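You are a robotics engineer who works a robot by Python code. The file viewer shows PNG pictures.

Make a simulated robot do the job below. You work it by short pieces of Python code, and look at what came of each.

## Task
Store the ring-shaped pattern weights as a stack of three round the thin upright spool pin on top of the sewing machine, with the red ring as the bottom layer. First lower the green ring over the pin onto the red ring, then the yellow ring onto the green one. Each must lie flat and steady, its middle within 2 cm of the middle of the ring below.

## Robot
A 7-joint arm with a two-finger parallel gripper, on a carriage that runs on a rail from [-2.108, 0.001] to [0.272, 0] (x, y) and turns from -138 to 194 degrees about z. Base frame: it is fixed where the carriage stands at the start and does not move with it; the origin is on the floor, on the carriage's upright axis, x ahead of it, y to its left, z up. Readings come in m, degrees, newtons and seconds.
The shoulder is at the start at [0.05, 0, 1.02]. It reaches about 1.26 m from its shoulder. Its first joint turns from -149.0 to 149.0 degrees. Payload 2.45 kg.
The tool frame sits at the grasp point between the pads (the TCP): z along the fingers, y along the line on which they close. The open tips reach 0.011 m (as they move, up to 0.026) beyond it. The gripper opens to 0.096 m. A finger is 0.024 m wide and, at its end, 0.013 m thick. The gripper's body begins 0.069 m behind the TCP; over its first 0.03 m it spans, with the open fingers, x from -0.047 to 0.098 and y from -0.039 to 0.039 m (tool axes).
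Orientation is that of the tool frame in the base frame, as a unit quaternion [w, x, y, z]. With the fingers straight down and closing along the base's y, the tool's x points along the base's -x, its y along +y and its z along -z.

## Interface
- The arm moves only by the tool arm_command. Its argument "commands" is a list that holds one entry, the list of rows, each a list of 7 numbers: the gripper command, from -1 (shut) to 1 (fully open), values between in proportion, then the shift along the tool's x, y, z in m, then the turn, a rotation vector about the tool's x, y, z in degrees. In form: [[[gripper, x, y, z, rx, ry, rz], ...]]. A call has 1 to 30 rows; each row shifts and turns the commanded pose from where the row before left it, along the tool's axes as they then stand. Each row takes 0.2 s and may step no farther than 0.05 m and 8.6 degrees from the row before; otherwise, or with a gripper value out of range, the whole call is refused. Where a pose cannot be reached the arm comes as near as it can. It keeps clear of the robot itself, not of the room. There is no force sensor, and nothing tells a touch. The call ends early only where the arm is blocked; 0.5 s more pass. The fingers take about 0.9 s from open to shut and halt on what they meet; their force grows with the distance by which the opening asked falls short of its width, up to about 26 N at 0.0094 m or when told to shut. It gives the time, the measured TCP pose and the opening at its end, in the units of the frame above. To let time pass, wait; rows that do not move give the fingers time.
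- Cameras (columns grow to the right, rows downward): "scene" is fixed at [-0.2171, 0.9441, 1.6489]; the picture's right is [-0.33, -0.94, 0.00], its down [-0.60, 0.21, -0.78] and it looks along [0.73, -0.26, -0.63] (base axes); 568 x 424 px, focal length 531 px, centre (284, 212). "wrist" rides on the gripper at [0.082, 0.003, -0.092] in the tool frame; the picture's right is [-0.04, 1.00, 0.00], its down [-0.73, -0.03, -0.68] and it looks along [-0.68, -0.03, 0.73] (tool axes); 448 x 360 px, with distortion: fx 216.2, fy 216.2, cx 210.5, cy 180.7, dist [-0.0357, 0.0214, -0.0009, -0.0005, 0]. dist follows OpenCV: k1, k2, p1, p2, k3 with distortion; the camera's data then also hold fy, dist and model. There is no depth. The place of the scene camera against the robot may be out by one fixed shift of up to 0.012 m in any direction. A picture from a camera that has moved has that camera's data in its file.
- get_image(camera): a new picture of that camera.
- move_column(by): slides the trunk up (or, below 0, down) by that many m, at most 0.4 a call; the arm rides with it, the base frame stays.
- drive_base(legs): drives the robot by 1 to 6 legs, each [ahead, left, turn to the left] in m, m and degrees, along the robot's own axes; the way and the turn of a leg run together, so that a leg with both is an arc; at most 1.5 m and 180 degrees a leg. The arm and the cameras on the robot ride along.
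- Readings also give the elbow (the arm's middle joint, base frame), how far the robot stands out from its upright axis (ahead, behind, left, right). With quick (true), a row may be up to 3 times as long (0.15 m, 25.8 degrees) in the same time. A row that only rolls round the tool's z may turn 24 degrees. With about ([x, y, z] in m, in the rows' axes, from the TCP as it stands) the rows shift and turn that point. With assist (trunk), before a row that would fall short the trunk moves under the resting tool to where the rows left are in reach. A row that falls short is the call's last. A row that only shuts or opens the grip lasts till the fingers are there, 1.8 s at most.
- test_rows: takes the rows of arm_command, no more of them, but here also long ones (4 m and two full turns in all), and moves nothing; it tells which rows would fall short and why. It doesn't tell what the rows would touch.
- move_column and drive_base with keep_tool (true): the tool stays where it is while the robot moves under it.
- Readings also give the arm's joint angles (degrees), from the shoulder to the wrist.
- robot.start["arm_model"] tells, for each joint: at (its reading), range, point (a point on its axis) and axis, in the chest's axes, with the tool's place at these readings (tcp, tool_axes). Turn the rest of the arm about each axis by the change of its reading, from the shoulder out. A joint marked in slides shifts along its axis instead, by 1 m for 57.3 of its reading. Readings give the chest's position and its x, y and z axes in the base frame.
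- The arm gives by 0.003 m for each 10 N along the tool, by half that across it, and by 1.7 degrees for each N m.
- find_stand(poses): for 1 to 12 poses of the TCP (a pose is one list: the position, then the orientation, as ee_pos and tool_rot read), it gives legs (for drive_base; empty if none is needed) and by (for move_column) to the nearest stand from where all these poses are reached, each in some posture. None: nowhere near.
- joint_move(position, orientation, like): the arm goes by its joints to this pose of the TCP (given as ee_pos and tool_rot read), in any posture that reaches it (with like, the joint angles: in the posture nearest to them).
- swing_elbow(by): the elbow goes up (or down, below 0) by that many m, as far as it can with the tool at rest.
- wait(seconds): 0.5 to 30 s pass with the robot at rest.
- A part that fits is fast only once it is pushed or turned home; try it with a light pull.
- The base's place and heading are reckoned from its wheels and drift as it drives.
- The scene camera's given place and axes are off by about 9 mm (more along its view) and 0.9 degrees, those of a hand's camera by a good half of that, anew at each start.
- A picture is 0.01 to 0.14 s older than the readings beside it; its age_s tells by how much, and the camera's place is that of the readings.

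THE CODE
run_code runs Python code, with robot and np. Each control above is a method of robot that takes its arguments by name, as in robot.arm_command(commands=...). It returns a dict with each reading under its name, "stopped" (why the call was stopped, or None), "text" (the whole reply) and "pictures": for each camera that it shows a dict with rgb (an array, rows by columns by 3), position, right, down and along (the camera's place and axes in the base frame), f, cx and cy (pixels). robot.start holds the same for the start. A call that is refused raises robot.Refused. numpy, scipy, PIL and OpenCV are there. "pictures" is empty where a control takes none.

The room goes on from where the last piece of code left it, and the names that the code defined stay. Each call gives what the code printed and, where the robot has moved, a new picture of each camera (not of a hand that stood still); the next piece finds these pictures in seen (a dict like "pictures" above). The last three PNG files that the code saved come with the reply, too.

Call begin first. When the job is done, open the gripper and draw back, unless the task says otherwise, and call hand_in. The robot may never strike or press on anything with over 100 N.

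Request:
begin()

```text
The code runs in /workdir/runs/start0.
time_s: 0.0
ee_pos: [0.0772, 0.5336, 0.9994]
tool_rot: [0.0, 0.0, 1.0, 0.0]
width: 0.0959
joint angles: [-87.0, 110.2, 3.1, 3.1, 0.0, -110.2, 87.0]
elbow: [0.0733, 0.4388, 1.18]
trunk travel left (down, up): [-0.525, 0.185]
robot x, y, heading: [-0.0021, -0.0001, 0.1]
stands out: [0.482, 2.318, 0.603, 0.218]
chest position: [-0.0001, 0.0005, 1.0207]
chest axes: [[1.0, 0.0, 0.0], [0.0, 1.0, 0.0], [0.0, 0.0, 1.0]]
at 0 s; pictures: scene, wrist
```

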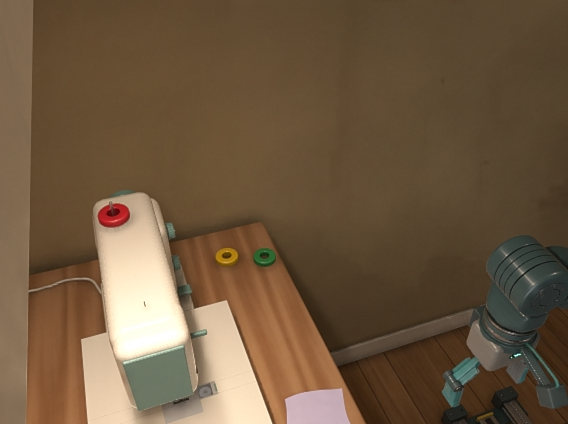

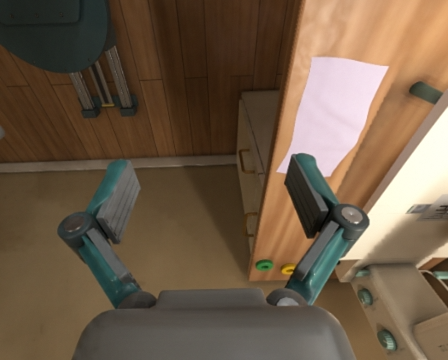

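```python
from PIL import Image
import cv2
s=robot.start
print(s.keys())
for k,v in s.items():
    if k not in('pictures','text'): print(k,v)
for c,p in s['pictures'].items():
    print(c,{k:(v if k!='rgb' else v.shape) for k,v in p.items()})
def big(p,name,box=None,z=3):
    im=Image.fromarray(np.asarray(p['rgb']).astype(np.uint8))
    if box: im=im.crop(box)
    im=im.resize((int(im.width*z),int(im.height*z)),Image.BICUBIC); im.save(name)
big(s['pictures']['scene'],'a.png',(60,160,320,424),4)
big(s['pictures']['wrist'],'b.png',None,2.5)
```

```text
dict_keys(['stopped', 'text', 'time_s', 'ee_pos', 'tool_rot', 'width', 'joint angles', 'elbow', 'trunk travel left (down, up)', 'robot x, y, heading', 'stands out', 'chest position', 'chest axes', 'pictures', 'arm_model'])
stopped None
time_s 0.0
ee_pos [0.0772, 0.5336, 0.9994]
tool_rot [0.0, 0.0, 1.0, 0.0]
width 0.0959
joint angles [-87.0, 110.2, 3.1, 3.1, 0.0, -110.2, 87.0]
elbow [0.0733, 0.4388, 1.18]
trunk travel left (down, up) [-0.525, 0.185]
robot x, y, heading [-0.0021, -0.0001, 0.1]
stands out [0.482, 2.318, 0.603, 0.218]
chest position [-0.0001, 0.0005, 1.0207]
chest axes [[1.0, 0.0, 0.0], [0.0, 1.0, 0.0], [0.0, 0.0, 1.0]]
arm_model {'at': [-87.0, 110.21, 3.13, 3.13, 0.0, -110.22, 87.0], 'range': [[-147.0, 147.0], [38.0, 138.0], [0.0, 17.0], [0.0, 17.0], [-164.0, 164.0], [-115.0, 115.0], [-172.0, 172.0]], 'point': [[0.05, 0.0, -0.13], [0.05, 0.0, 0.0], [0.0694, 0.3698, 0.1363], [0.0731, 0.4396, 0.1621], [0.0731, 0.4396, 0.1621], [0.078, 0.5334, 0.1967], [0.078, 0.5334, 0.1317]], 'axis': [[0.0, 0.0, -1.0], [0.9986, -0.0524, 0.0], [0.0492, 0.9371, 0.3455], [0.0492, 0.9371, 0.3455], [0.0492, 0.9371, 0.3455], [0.9986, -0.0524, 0.0], [0.0, 0.0, -1.0]], 'slides': [False, False, True, True, False, False, False], 'tcp': [0.078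, 0.5333, -0.0199], 'tool_axes': [[-1.0, 0.0, 0.0], [0.0, 1.0, 0.0], [0.0, 0.0, -1.0]]}
scene {'position': array([-0.2171,  0.9441,  1.6489]), 'right': array([-0.3301, -0.944 ,  0.    ]), 'down': array([-0.5963,  0.2085, -0.7752]), 'along': array([ 0.7317, -0.2559, -0.6317]), 'f': 531.0, 'cx': 284.0, 'cy': 212.0, 'age_s': 0.084, 'rgb': (424, 568, 3)}
wrist {'position': array([-0.003 ,  0.5376,  1.0919]), 'right': array([ 3.920e-02,  9.992e-01, -1.000e-04]), 'down': array([ 0.7342, -0.0287,  0.6782]), 'along': array([ 0.6778, -0.0267, -0.7348]), 'f': 216.2, 'cx': 210.5, 'cy': 180.7, 'fy': 216.2, 'dist': array([-0.0357,  0.0214, -0.0009, -0.0005,  0.    ]), 'model': 'radial', 'age_s': 0.024, 'rgb': (360, 448, 3)}
at 0 s; pictures: a.png, b.png
```

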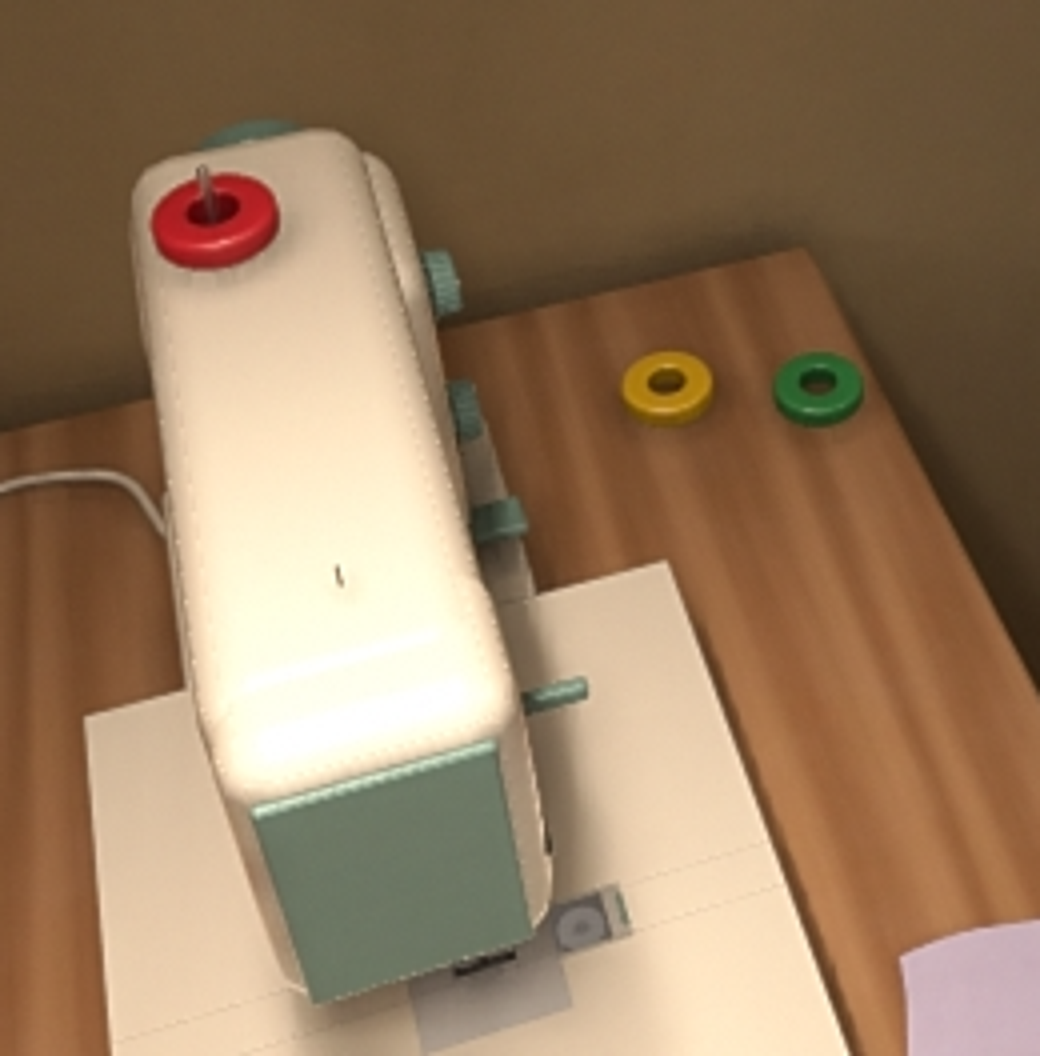

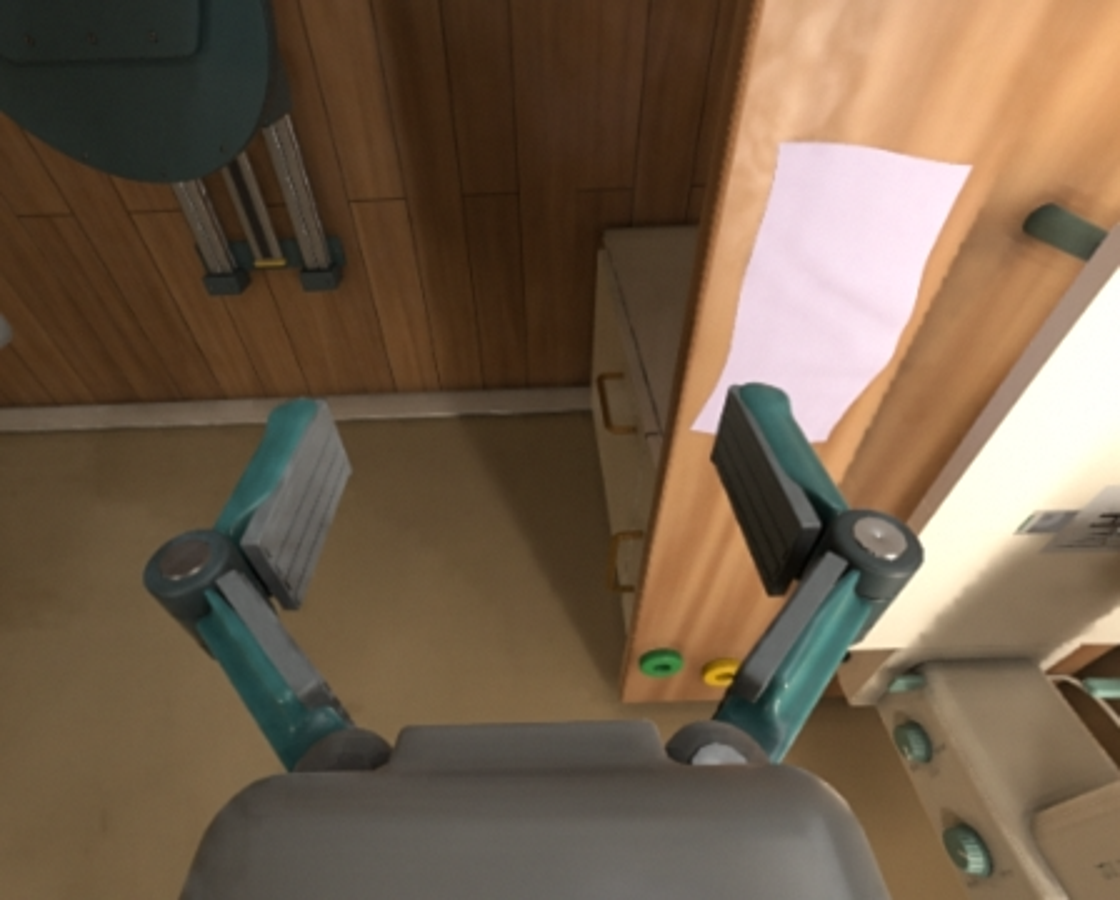

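```python
from scipy.spatial.transform import Rotation as R
np.set_printoptions(precision=4,suppress=True)
def ray(p,u,v):
    if 'dist' in p and p['dist'] is not None:
        K=np.array([[p['f'],0,p['cx']],[0,p.get('fy',p['f']),p['cy']],[0,0,1.]])
        x,y=cv2.undistortPoints(np.array([[[u,v]]],float),K,np.array(p['dist'],float))[0,0]
    else: x,y=(u-p['cx'])/p['f'],(v-p['cy'])/p['f']
    d=np.array(p['along'])+x*np.array(p['right'])+y*np.array(p['down'])
    return np.array(p['position'],float),d/np.linalg.norm(d)
def proj(p,X):
    X=np.atleast_2d(X)-np.array(p['position'])
    c=np.stack([X@np.array(p['right']),X@np.array(p['down']),X@np.array(p['along'])],1)
    x,y=c[:,0]/c[:,2],c[:,1]/c[:,2]
    if 'dist' in p and p['dist'] is not None:
        k1,k2,p1,p2,k3=p['dist']; r2=x*x+y*y; k=1+k1*r2+k2*r2**2+k3*r2**3
        x,y=x*k+2*p1*x*y+p2*(r2+2*x*x),y*k+p1*(r2+2*y*y)+2*p2*x*y
    return np.stack([p['f']*x+p['cx'],p.get('fy',p['f'])*y+p['cy']],1)
def tri(rays):
    A=np.zeros((3,3));b=np.zeros(3)
    for o,d in rays:
        M=np.eye(3)-np.outer(d,d);A+=M;b+=M@o
    X=np.linalg.solve(A,b)
    return X,[float(np.linalg.norm(np.cross(X-o,d))) for o,d in rays]
def onz(p,u,v,z):
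    o,d=ray(p,u,v);return o+d*(z-o[2])/d[2]
S0=s['pictures']['scene'];W0=s['pictures']['wrist']
print('green',tri([ray(S0,264.5,256),ray(W0,264.3,265)]))
print('yellow',tri([ray(S0,226.5,255.5),ray(W0,289,269)]))
print('corner',tri([ray(S0,261,222),ray(W0,249,280.5)]))
print('paper',tri([ray(S0,342,389),ray(W0,277,172)]))
print('ext corner',tri([ray(S0,226.5,300.3),ray(W0,341,260)]))
print('knob',tri([ray(S0,171,231),ray(W0,387,340)]))
for z in (0.95,1.0,1.05,1.1): print(z,onz(S0,113.5,213,z),onz(S0,144.5,306,z))
```

```text
green (array([0.6621, 0.6845, 0.7707]), [0.002700819642674946, 0.0027008196426750153])
yellow (array([0.6936, 0.7695, 0.7711]), [0.0029284885602908132, 0.002928488560290705])
corner (array([0.7966, 0.6499, 0.7619]), [0.0049601812639539205, 0.004960181263953752])
paper (array([0.275 , 0.6575, 0.7694]), [0.0011026721219417046, 0.0011026721219419807])
ext corner (array([0.4793, 0.8206, 0.8546]), [0.001302731768834815, 0.001302731768834571])
knob (array([0.5702, 0.8946, 0.9865]), [0.002582509146134397, 0.0025825091461343453])
0.95 [0.7063 0.9966 0.95  ] [0.4308 0.9705 0.95  ]
1.0 [0.6403 0.9929 1.    ] [0.3845 0.9686 1.    ]
1.05 [0.5742 0.9891 1.05  ] [0.3381 0.9667 1.05  ]
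1.1 [0.5081 0.9854 1.1   ] [0.2918 0.9648 1.1   ]
at 0 s; pictures: none, as the robot has not moved
```

```python
def q2R(q): return R.from_quat([q[1],q[2],q[3],q[0]])
def R2q(r):
    x,y,z,w=r.as_quat(); return [float(w),float(x),float(y),float(z)]
def down(yaw,tilt=0):
    # yaw 0: camera looks toward +x ; yaw 90: toward +y. tilt: about the tool's y
    return R.from_euler('z',yaw,degrees=True)*q2R([0,0,1,0])*R.from_euler('y',tilt,degrees=True)
print(down(70).as_matrix())
poses=[[0.662,0.685,0.78]+R2q(down(70)),[0.694,0.77,0.78]+R2q(down(70)),[0.55,0.99,1.09]+R2q(down(70)),[0.55,0.99,1.2]+R2q(down(70)),[0.57,1.02,1.15]+R2q(down(70))]
r=robot.find_stand(poses=poses);print(r['text'])
```

```text
[[-0.342  -0.9397  0.    ]
 [-0.9397  0.342   0.    ]
 [-0.      0.     -1.    ]]
legs: None
by: None
at 0 s; pictures: scene, wrist
```

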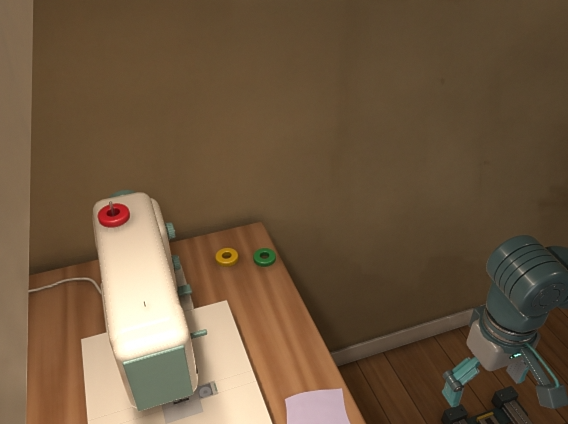

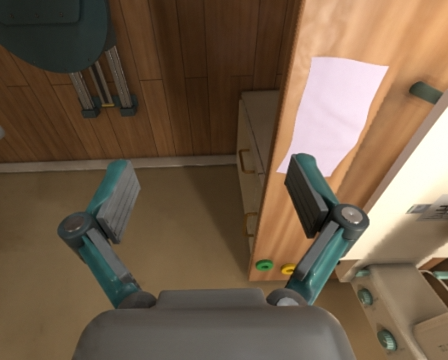

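```python
for p in poses:
    r=robot.find_stand(poses=[p]);print(p[:3],r['text'].replace('\n',' '))
for p in [[0.55,0.99,1.15],[0.55,0.99,1.12]]:
  for yaw in (0,45,70,90):
    r=robot.find_stand(poses=[p+R2q(down(yaw))]);print(p,yaw,r['text'].replace('\n',' '))
r=robot.find_stand(poses=poses[:3]);print(r['text'])
r=robot.find_stand(poses=poses[:4]);print(r['text'])
```

```text
[0.662, 0.685, 0.78] legs: [[0.15, 0.0, 0.0]] by: 0.0
[0.694, 0.77, 0.78] legs: [[0.2696, -0.0001, 0.0]] by: 0.0
[0.55, 0.99, 1.09] legs: None by: None
[0.55, 0.99, 1.2] legs: None by: None
[0.57, 1.02, 1.15] legs: None by: None
[0.55, 0.99, 1.15] 0 legs: None by: None
[0.55, 0.99, 1.15] 45 legs: None by: None
[0.55, 0.99, 1.15] 70 legs: None by: None
[0.55, 0.99, 1.15] 90 legs: None by: None
[0.55, 0.99, 1.12] 0 legs: None by: None
[0.55, 0.99, 1.12] 45 legs: None by: None
[0.55, 0.99, 1.12] 70 legs: None by: None
[0.55, 0.99, 1.12] 90 legs: None by: None
legs: None
by: None
legs: None
by: None
at 0 s; pictures: scene, wrist
```

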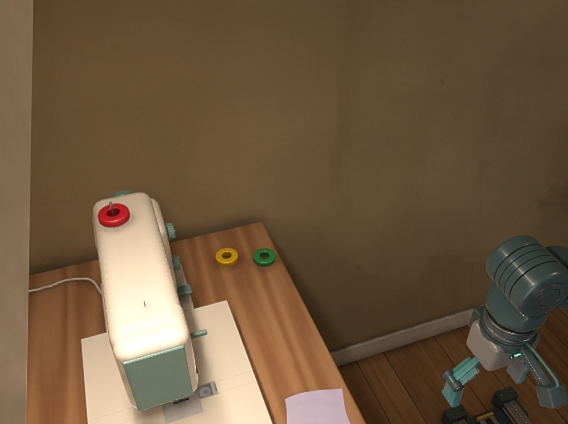

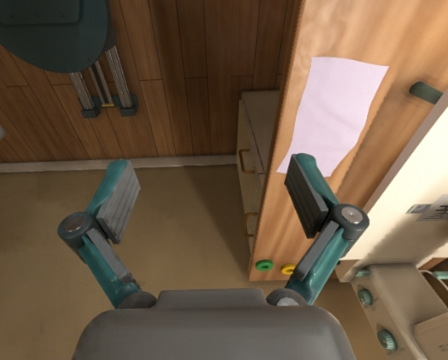

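```python
def row_to(p0,r0,p1,r1,g=1.0):
    d=r0.inv().apply(np.array(p1)-np.array(p0)); w=(r0.inv()*r1).as_rotvec(degrees=True)
    return [g]+[float(x) for x in d]+[float(x) for x in w]
p0=np.array(s['ee_pos']);r0=q2R(s['tool_rot'])
for y in (0.85,0.9,0.95,1.0,1.04,1.08):
    r=robot.test_rows(commands=[[row_to(p0,r0,[0.077,y,0.9],down(70))]]);print(y,r['text'])
for tilt in (-20,20,-40,40):
    r=robot.find_stand(poses=[[0.55,0.99,1.12]+R2q(down(70,tilt))]);print(tilt,down(70,tilt).as_matrix()[:,2],r['text'].replace('\n',' '))
```

```text
0.85 every row is in reach
0.9 every row is in reach
0.95 every row is in reach
1.0 every row is in reach
1.04 every row is in reach
1.08 would fall short: row 1 (row 1: joint 3, 4 at its end (1 is at the shoulder); short by 0.033 m and 4.0 degrees; no clear posture reaches the last pose from here; with assist the robot looks for a place from which the rows are in reach)
-20 [ 0.117   0.3214 -0.9397] legs: [[0.2696, -0.0001, 0.0]] by: 0.1
20 [-0.117  -0.3214 -0.9397] legs: None by: None
-40 [ 0.2198  0.604  -0.766 ] legs: [[0.2696, -0.0001, 0.0]] by: 0.1
40 [-0.2198 -0.604  -0.766 ] legs: None by: None
at 0 s; pictures: scene, wrist
```

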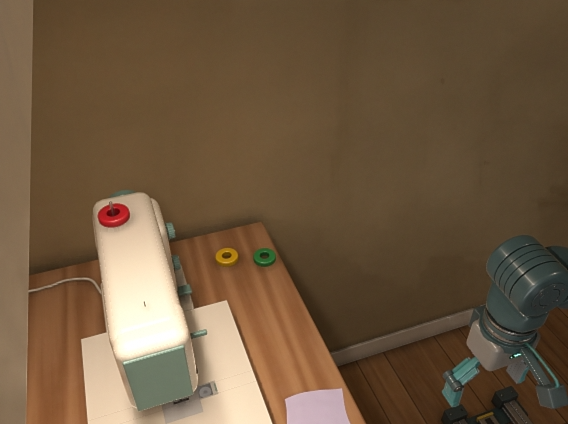

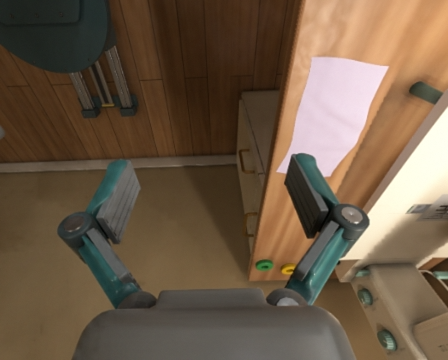

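```python
r=robot.move_column(by=0.175);print(r['text'])
r=robot.drive_base(legs=[[0.265,0,0]]);print(r['text'])
```

```text
time_s: 2.6
ee_pos: [0.0783, 0.5331, 1.1743]
tool_rot: [0.0, 0.0, 1.0, 0.0]
width: 0.0959
joint angles: [-87.0, 110.1, 3.1, 3.1, 0.0, -110.1, 87.0]
elbow: [0.0738, 0.4391, 1.3574]
trunk travel left (down, up): [-0.7, 0.01]
robot x, y, heading: [-0.0021, -0.0001, 0.1]
stands out: [0.482, 2.318, 0.603, 0.218]
chest position: [0.0007, -0.0009, 1.1953]
chest axes: [[1.0, 0.0, 0.0], [0.0, 1.0, 0.0001], [0.0, -0.0001, 1.0]]
time_s: 4.7
ee_pos: [0.3391, 0.5331, 1.1742]
tool_rot: [0.0, 0.0, 1.0, 0.0]
width: 0.0959
joint angles: [-87.0, 110.2, 3.1, 3.1, 0.0, -110.2, 87.0]
elbow: [0.3354, 0.439, 1.3569]
trunk travel left (down, up): [-0.7, 0.01]
robot x, y, heading: [0.2595, 0.0012, -0.1]
stands out: [0.222, 2.578, 0.603, 0.218]
chest position: [0.2604, 0.0004, 1.1944]
chest axes: [[1.0, -0.0001, -0.0002], [0.0001, 1.0, 0.0], [0.0002, 0.0, 1.0]]
at 5 s; pictures: scene, wrist
```

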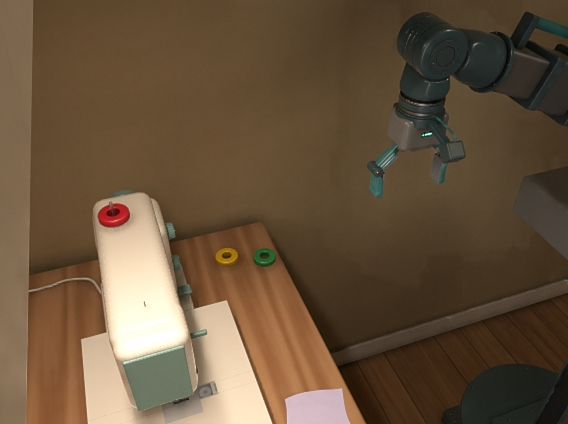

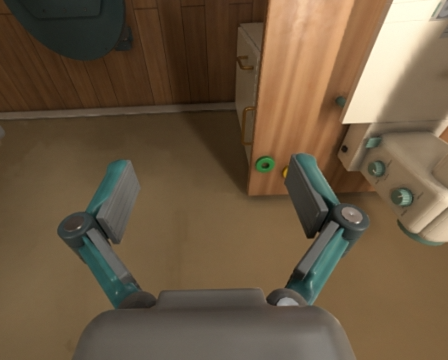

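```python
W1=seen['wrist'];S1=seen['scene']
r=robot.drive_base(legs=[[0,0,65]],keep_tool=True);print(r['text'])
```

```text
time_s: 14.2
ee_pos: [0.3456, 0.5324, 1.1756]
tool_rot: [0.001, 0.004, 1.0, -0.001]
width: 0.0959
joint angles: [-18.5, 111.8, 2.0, 2.0, -0.2, -112.0, 83.2]
elbow: [0.3299, 0.4408, 1.3552]
trunk travel left (down, up): [-0.7, 0.01]
robot x, y, heading: [0.2631, 0.0006, 64.4]
stands out: [0.582, 1.226, 2.377, 0.252]
chest position: [0.2603, 0.0004, 1.1944]
chest axes: [[0.4333, 0.9012, 0.0], [-0.9012, 0.4333, 0.0], [0.0001, 0.0, 1.0]]
at 14 s; pictures: scene, wrist
```

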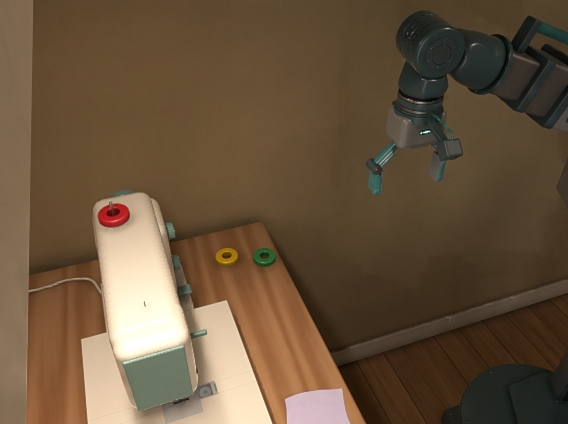

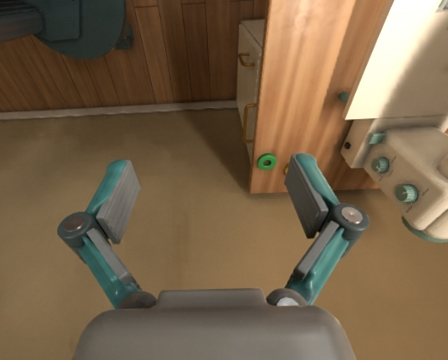

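```python
st={'g':1.0,'last':r}
def cur():
    l=st['last'];return np.array(l['ee_pos']),q2R(l['tool_rot'])
def plan(p1,r1,g,step,astep):
    p0,r0=cur(); p1=np.array(p1,float)
    if r1 is None: r1=r0
    w=(r0.inv()*r1).as_rotvec()
    n=max(1,int(np.ceil(max(np.linalg.norm(p1-p0)/step,np.degrees(np.linalg.norm(w))/astep))))
    rows=[];pp,rr=p0,r0
    for i in range(1,n+1):
        pn=p0+(p1-p0)*i/n; rn=r0*R.from_rotvec(w*i/n)
        rows.append(row_to(pp,rr,pn,rn,g));pp,rr=pn,rn
    return rows
def go(p1,r1=None,g=None,step=0.03,astep=6,v=True):
    if g is None: g=st['g']
    st['g']=g
    rows=plan(p1,r1,g,step,astep)
    for i in range(0,len(rows),30):
        r=robot.arm_command(commands=[rows[i:i+30]]);st['last']=r
        if r['stopped']: print('STOPPED',r['stopped'],r['text']);break
    if v:
        p,q=cur()
        print('at',p,'err',p-np.array(p1),'ang',None if r1 is None else (r1.inv()*q).as_rotvec(degrees=True),'w',r['width'],'j',r['joint angles'])
    return r
def grip(g,n=1):
    st['g']=g
    r=robot.arm_command(commands=[[[g,0,0,0,0,0,0]]*n]);st['last']=r
    print('width',r['width'],r['ee_pos'],r['stopped']);return r
def pic(c='wrist'):
    return robot.get_image(camera=c)['pictures'][c]
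r=go([0.50,0.80,1.22],down(80))
print(r['text'],r['pictures'].keys())
W2=pic();big(W2,'a.png',None,2.5)
```

```text
at [0.4982 0.7997 1.2188] err [-0.0018 -0.0003 -0.0012] ang [-0.0878 -0.0737 -0.1834] w 0.0959 j [-9.6, 107.1, 10.4, 10.4, 0.1, -107.1, -6.3]
time_s: 17.4
ee_pos: [0.4982, 0.7997, 1.2188]
tool_rot: [0.0, -0.644, 0.765, 0.001]
width: 0.0959
joint angles: [-9.6, 107.1, 10.4, 10.4, 0.1, -107.1, -6.3]
elbow: [0.4725, 0.709, 1.4062]
joints allow a turn about the tool's z of: [170.0, -160.0]
trunk travel left (down, up): [-0.7, 0.01]
robot x, y, heading: [0.2631, 0.0006, 64.4]
stands out: [0.874, 1.226, 2.377, 0.252]
chest position: [0.2603, 0.0005, 1.1944]
chest axes: [[0.4333, 0.9013, -0.0001], [-0.9013, 0.4333, 0.0], [0.0, 0.0, 1.0]] dict_keys([])
at 17 s; pictures: scene, wrist, a.png
```

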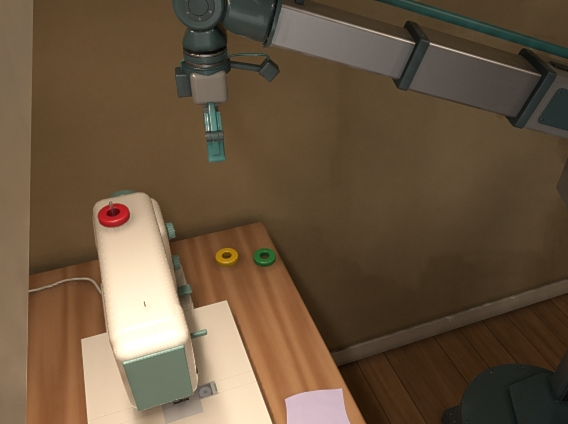

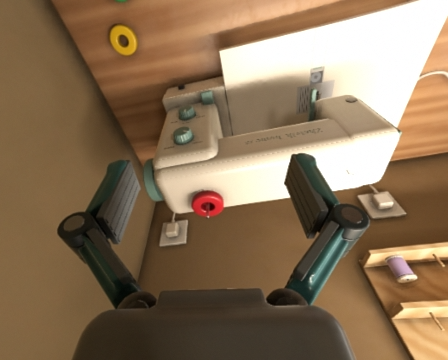

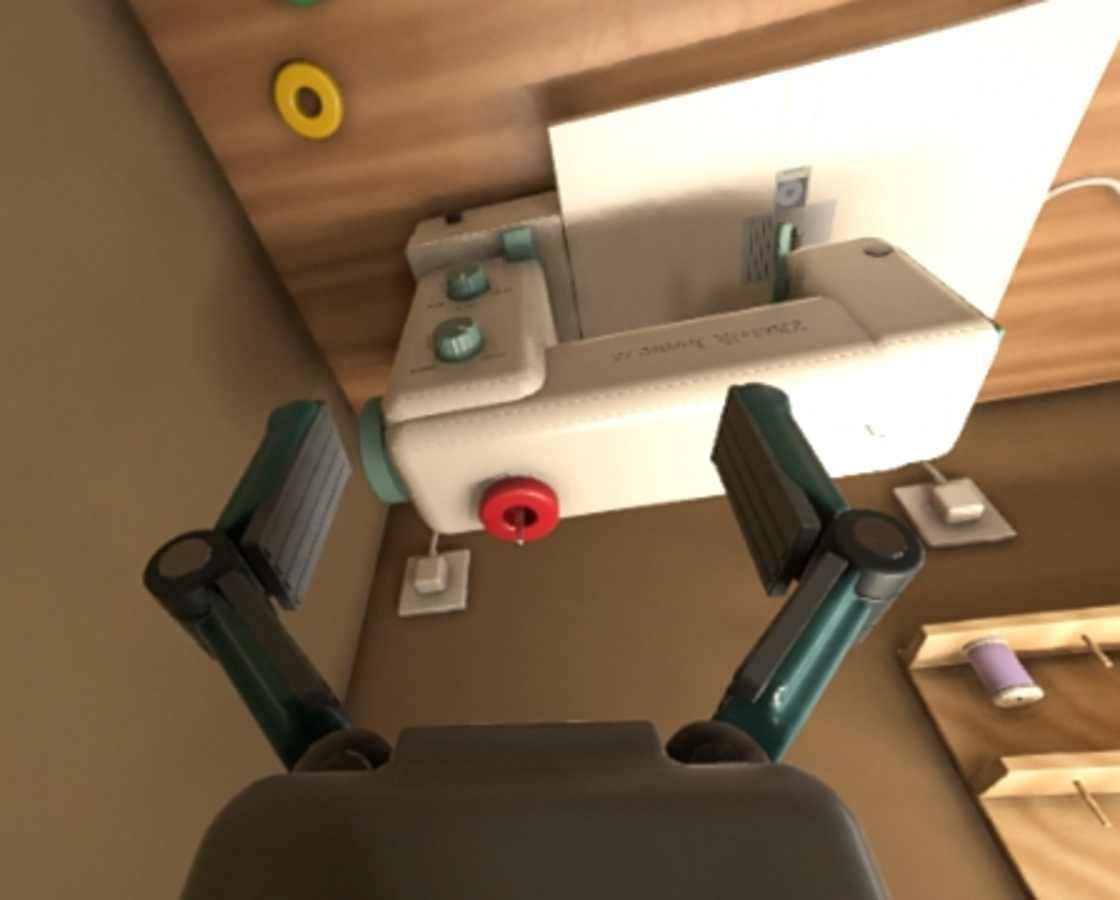

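```python
print('pin top',tri([ray(S0,110.5,202),ray(W2,207.6,217)]))
print('red',tri([ray(S0,113.5,213),ray(W2,207.6,205)]))
views=[W2]
for i,(p,yaw) in enumerate([([0.53,0.92,1.17],80),([0.49,0.96,1.17],45),([0.58,0.95,1.17],110)]):
    go(p,down(yaw)); W=pic(); views.append(W)
    c=proj(W,[0.55,0.99,1.08])[0];print(c)
    big(W,'v%d.png'%i,(int(c[0])-60,int(c[1])-60,int(c[0])+60,int(c[1])+60),7)
```

```text
pin top (array([0.546 , 0.9883, 1.0969]), [0.0013513372890642493, 0.0013513372890647743])
red (array([0.5463, 0.988 , 1.0723]), [0.001044004225734205, 0.0010440042257339843])
at [0.5316 0.9197 1.1707] err [ 0.0016 -0.0003  0.0007] ang [0.     0.     0.4622] w 0.0959 j [-9.8, 101.9, 13.5, 13.5, 0.0, -102.0, -5.5]
[208.8636 171.1685]
at [0.4896 0.9606 1.1704] err [-0.0004  0.0006  0.0004] ang [ 0.4675  0.0696 -0.178 ] w 0.0959 j [-13.0, 101.5, 14.3, 14.3, -0.4, -101.9, 32.2]
[192.813  163.8172]
at [0.5804 0.9494 1.169 ] err [ 0.0004 -0.0006 -0.001 ] ang [-0.2253 -0.122   0.0497] w 0.0959 j [-7.4, 101.3, 14.7, 14.7, 0.3, -101.4, -38.2]
[228.9241 153.0675]
at 23 s; pictures: scene, wrist, v0.png, v1.png, v2.png
```

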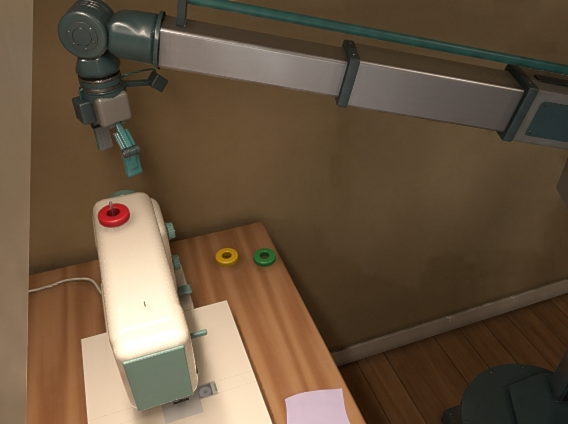

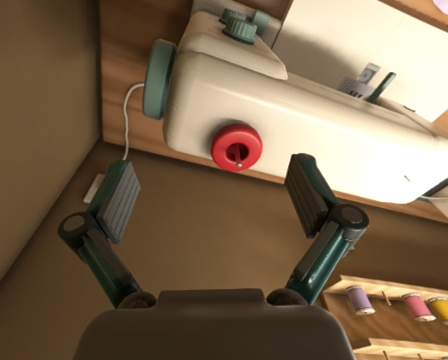

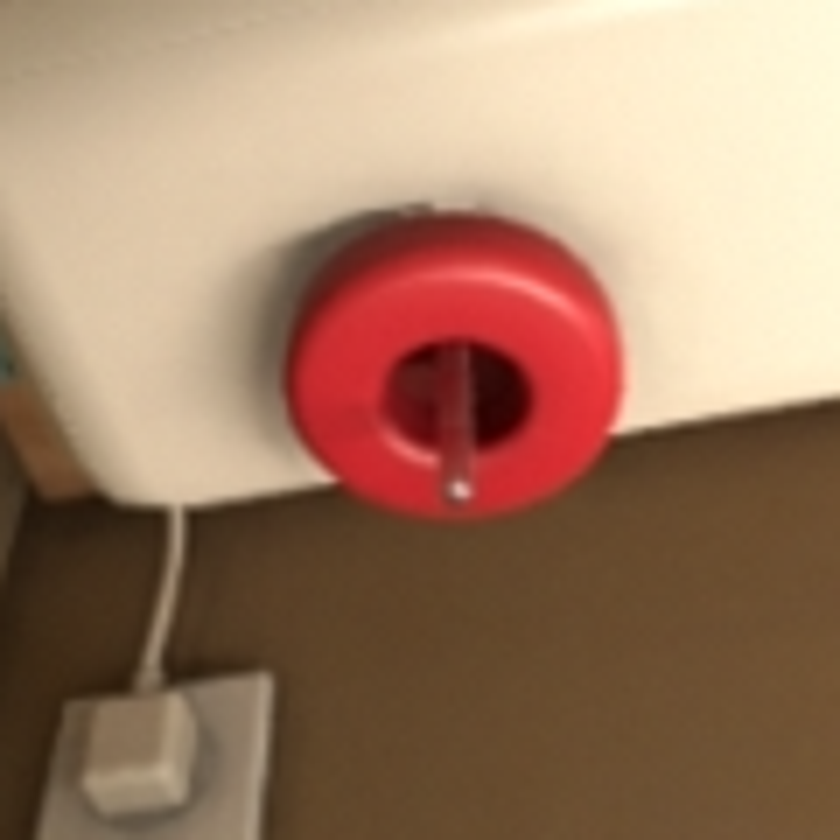

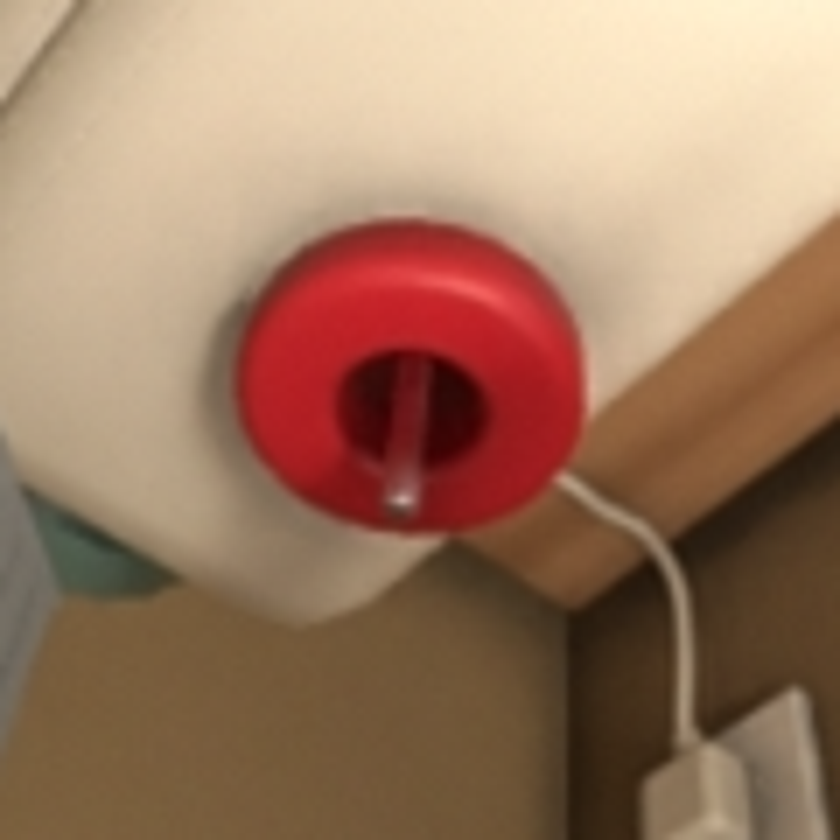

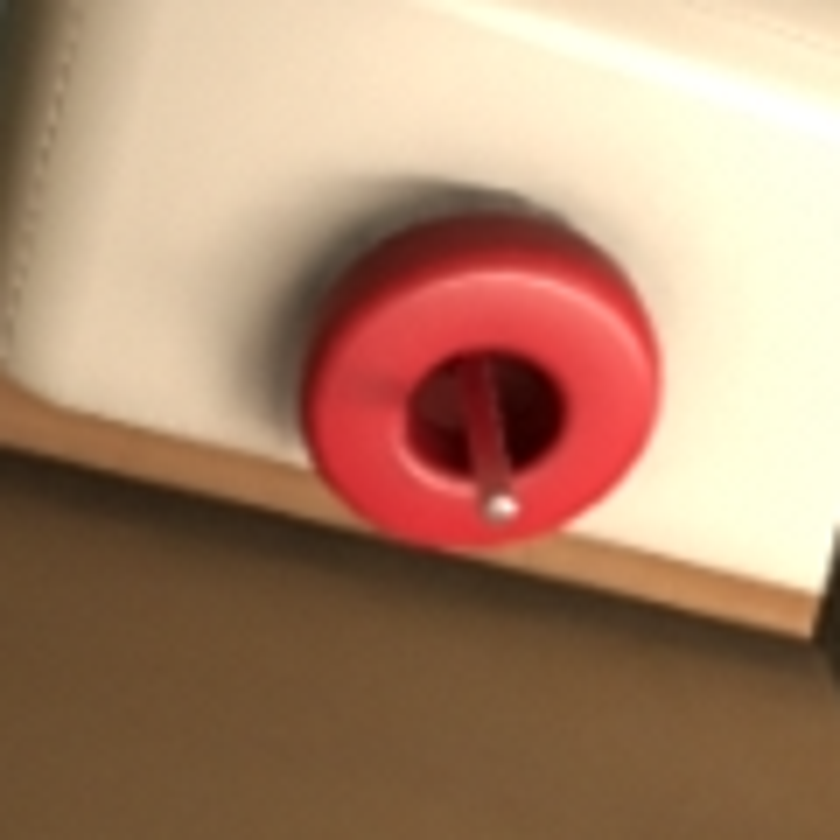

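```python
for i,(p,yaw) in enumerate([([0.60,0.97,1.17],160),([0.48,0.985,1.17],0),([0.535,0.93,1.14],80)]):
    go(p,down(yaw)); W=pic(); views.append(W)
    c=proj(W,[0.55,0.99,1.08])[0];print(c)
    big(W,'v%d.png'%i,(int(c[0])-60,int(c[1])-60,int(c[0])+60,int(c[1])+60),7)
```

```text
at [0.5995 0.9693 1.1701] err [-0.0005 -0.0007  0.0001] ang [ 0.093  -0.1328 -0.1898] w 0.0959 j [-6.7, 101.1, 15.4, 15.4, 0.1, -101.1, -89.0]
[211.5664 158.2117]
at [0.4804 0.9852 1.1698] err [ 0.0004  0.0002 -0.0002] ang [ 0.2292 -0.3438  0.2292] w 0.0959 j [-13.9, 101.3, 14.9, 14.9, -0.4, -101.4, 78.3]
[217.0289 167.5842]
at [0.535  0.9313 1.1392] err [ 0.      0.0013 -0.0008] ang [-0.0424 -0.4843 -0.1834] w 0.0959 j [-9.7, 100.0, 13.6, 13.6, 0.1, -99.6, -6.1]
[209.4015 180.4531]
at 34 s; pictures: scene, wrist, v0.png, v1.png, v2.png
```

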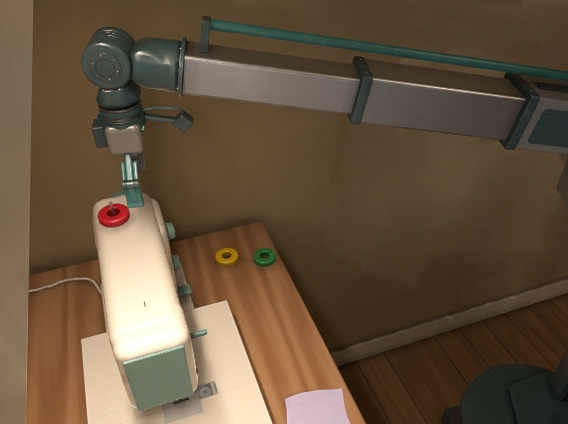

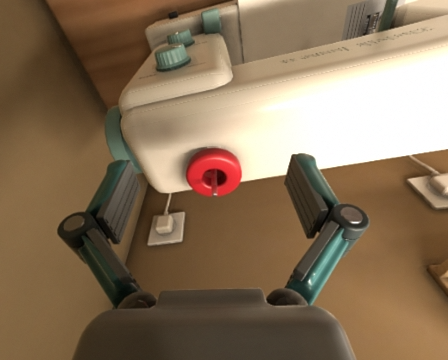

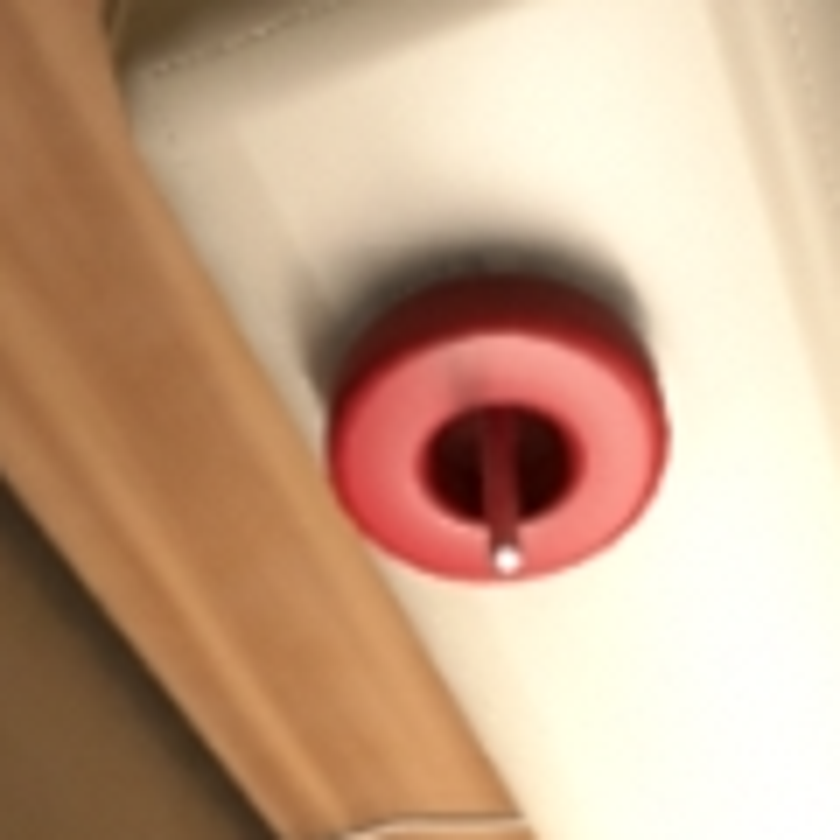

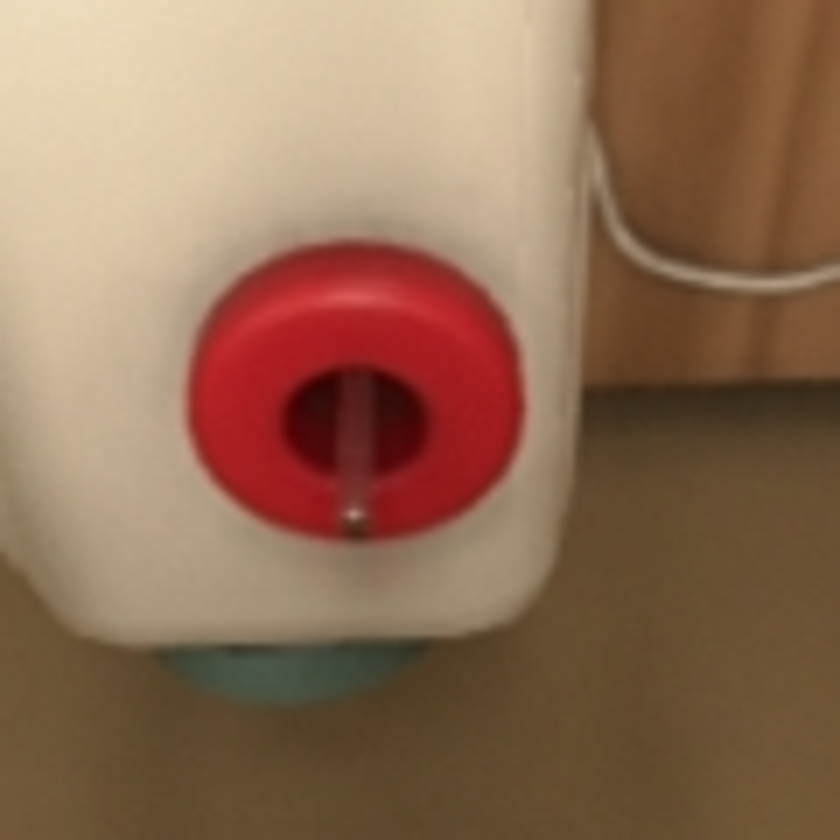

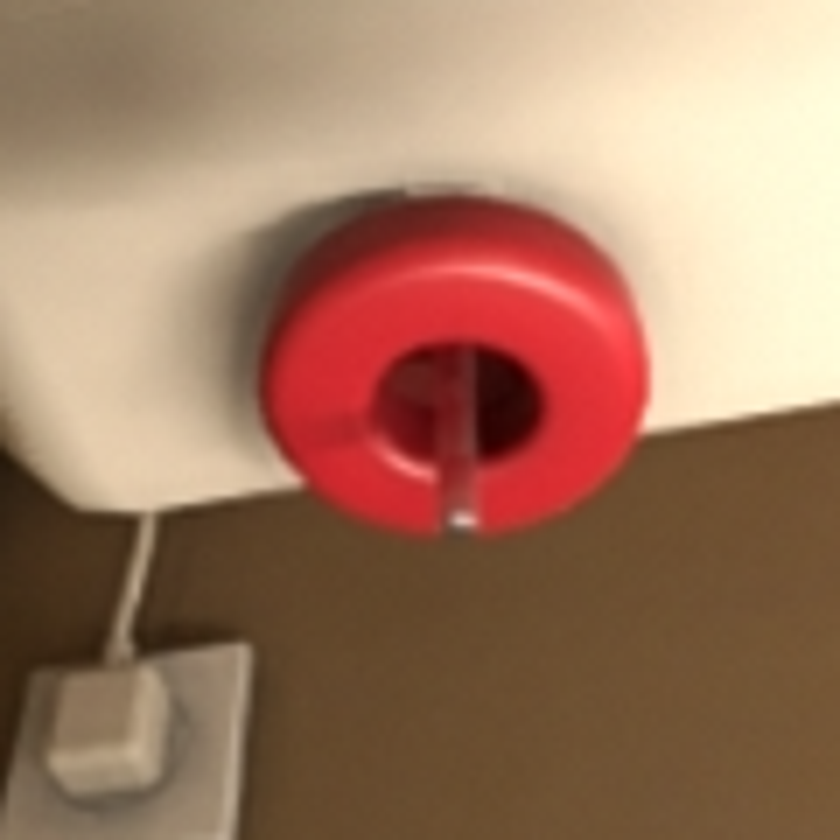

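```python
go([0.535,0.90,1.18],down(80))
go([0.58,0.68,1.15],down(70))
tv=[]
for i,(p,yaw) in enumerate([([0.64,0.66,0.92],70),([0.62,0.72,0.88],10),([0.66,0.70,0.87],110)]):
    go(p,down(yaw)); W=pic(); tv.append(W)
    big(W,'v%d.png'%i,None,2)
```

```text
at [0.5352 0.8998 1.1809] err [ 0.0002 -0.0002  0.0009] ang [-0.0737  0.0878 -0.0219] w 0.0959 j [-9.1, 102.8, 13.0, 13.0, 0.1, -102.9, -6.6]
at [0.5787 0.6803 1.1505] err [-0.0013  0.0003  0.0005] ang [-0.122  -0.2252 -0.3031] w 0.0959 j [-0.5, 103.8, 7.5, 7.5, 0.1, -103.6, -5.4]
at [0.6423 0.659  0.9191] err [ 0.0023 -0.001  -0.0009] ang [0.2814 0.1971 0.2693] w 0.0959 j [4.6, 85.2, 7.2, 7.2, -0.3, -85.3, -10.1]
at [0.6205 0.7187 0.8812] err [ 0.0005 -0.0013  0.0012] ang [0.4268 0.3825 0.13  ] w 0.0959 j [0.9, 82.7, 8.6, 8.6, 0.0, -83.1, 53.6]
at [0.6587 0.7005 0.8688] err [-0.0013  0.0005 -0.0012] ang [ 0.216  -0.2912 -0.0441] w 0.0959 j [4.2, 81.8, 8.7, 8.7, 0.0, -81.5, -49.9]
at 46 s; pictures: scene, wrist, v0.png, v1.png, v2.png
```

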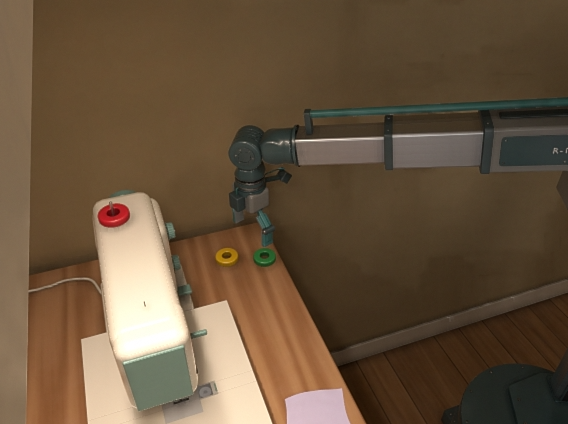

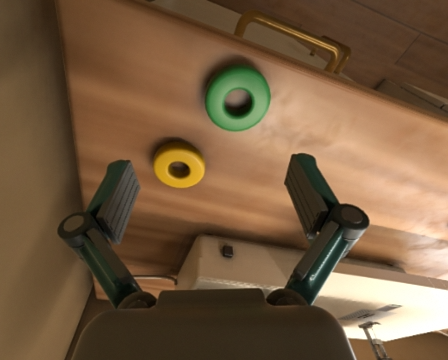

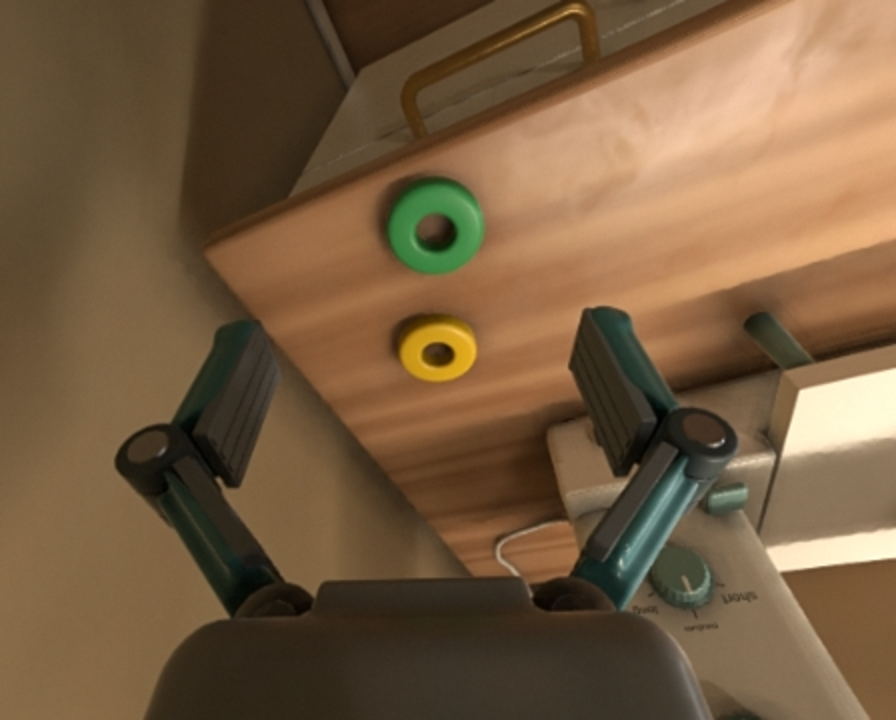

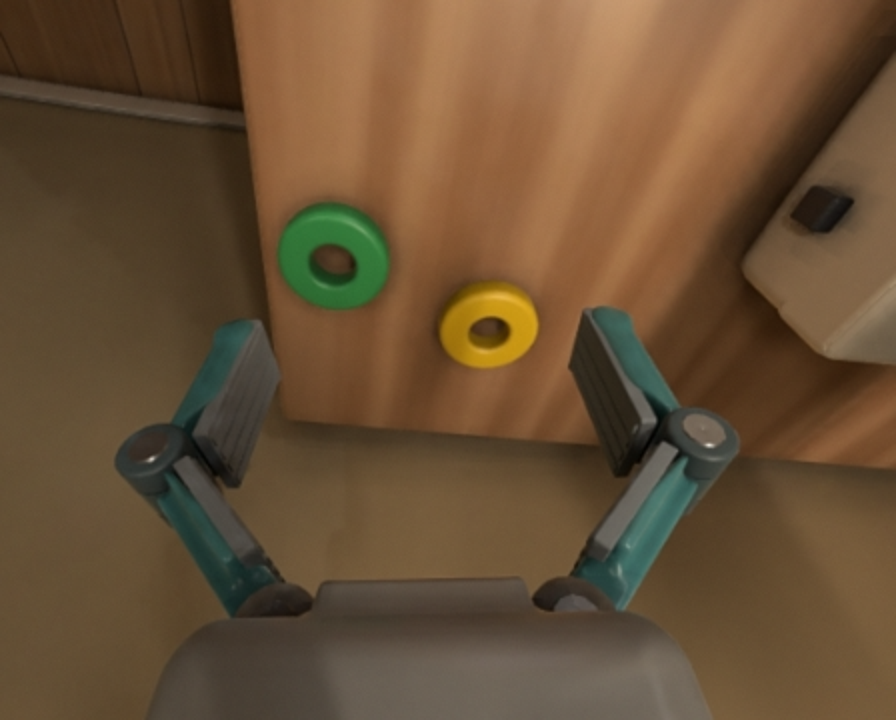

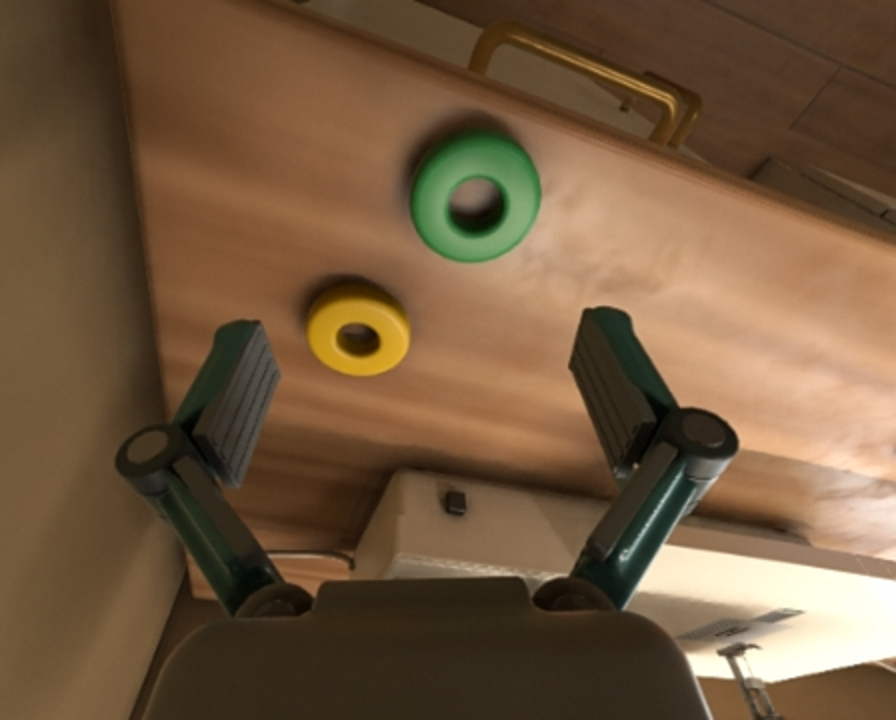

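```python
for p,yaw in [([0.645,0.655,0.83],70),([0.675,0.735,0.85],70)]:
    go(p,down(yaw)); W=pic(); tv.append(W)
from scipy.optimize import least_squares
from scipy import ndimage as ndi
def score(rgb,col):
    f=np.asarray(rgb).astype(float)+2;r_,g_,b_=f[...,0],f[...,1],f[...,2];t=r_+g_+b_
    if col=='red': return (r_-2*g_+b_*1.0)/t*1.0+ (r_-g_)/t*0.0-0.22
    if col=='green': return (g_-r_)/t-0.03
    if col=='yellow': return (g_-b_)/t-0.22
def outline(p,col,X,Z=4):
    c=proj(p,X)[0]
    sc=cv2.resize(score(p['rgb'],col),None,fx=Z,fy=Z,interpolation=cv2.INTER_LINEAR)
    m=sc>0;lab,n=ndi.label(m)
    dist=np.linalg.norm(np.array(X)-p['position']);rad=0.03*p['f']/dist*Z
    yy,xx=np.mgrid[:m.shape[0],:m.shape[1]]
    near=(xx-c[0]*Z)**2+(yy-c[1]*Z)**2<rad**2
    cnt=np.bincount(lab[near],minlength=n+1);cnt[0]=0
    mm=(lab==cnt.argmax()).astype(np.uint8)
    cs,_=cv2.findContours(mm,cv2.RETR_EXTERNAL,cv2.CHAIN_APPROX_NONE)
    return (max(cs,key=len)[:,0,:]+0.5)/Z-0.5
X0={'red':[0.546,0.988,1.066],'green':[0.662,0.685,0.767],'yellow':[0.694,0.77,0.767]}
obs=[(W,'red') for W in views]+[(W,c) for W in tv for c in('green','yellow')]+[(W2,'yellow')]
outs=[outline(W,c,X0[c]) for W,c in obs]
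def sheet(items,name,half=45,z=3,cols=5):
    tiles=[]
    for W,c,curves in items:
        x0,y0=int(c[0])-half,int(c[1])-half
        im=np.array(Image.fromarray(np.asarray(W['rgb'])).crop((x0,y0,x0+2*half,y0+2*half)).resize((2*half*z,)*2,Image.BICUBIC))
        for cu,colr in curves:
            for q in cu:
                u,v=int((q[0]-x0+.5)*z),int((q[1]-y0+.5)*z)
                if 0<=u<im.shape[1] and 0<=v<im.shape[0]: im[v,u]=colr
        tiles.append(im)
    while len(tiles)%cols: tiles.append(np.zeros_like(tiles[0]))
    Image.fromarray(np.vstack([np.hstack(tiles[i:i+cols]) for i in range(0,len(tiles),cols)])).save(name)
sheet([(W,o.mean(0),[(o,(0,255,255))]) for (W,c),o in zip(obs,outs)],'a.png')
```

```text
at [0.6452 0.6556 0.83  ] err [0.0002 0.0006 0.    ] ang [ 0.1314 -0.1877 -0.0497] w 0.0959 j [5.0, 78.2, 7.6, 7.6, -0.2, -78.0, -10.6]
at [0.6758 0.7348 0.8506] err [ 0.0008 -0.0002  0.0006] ang [-0.2628  0.3753  0.1098] w 0.0959 j [4.1, 80.9, 9.9, 9.9, 0.2, -81.3, -9.8]
at 49 s; pictures: scene, wrist, a.png
```

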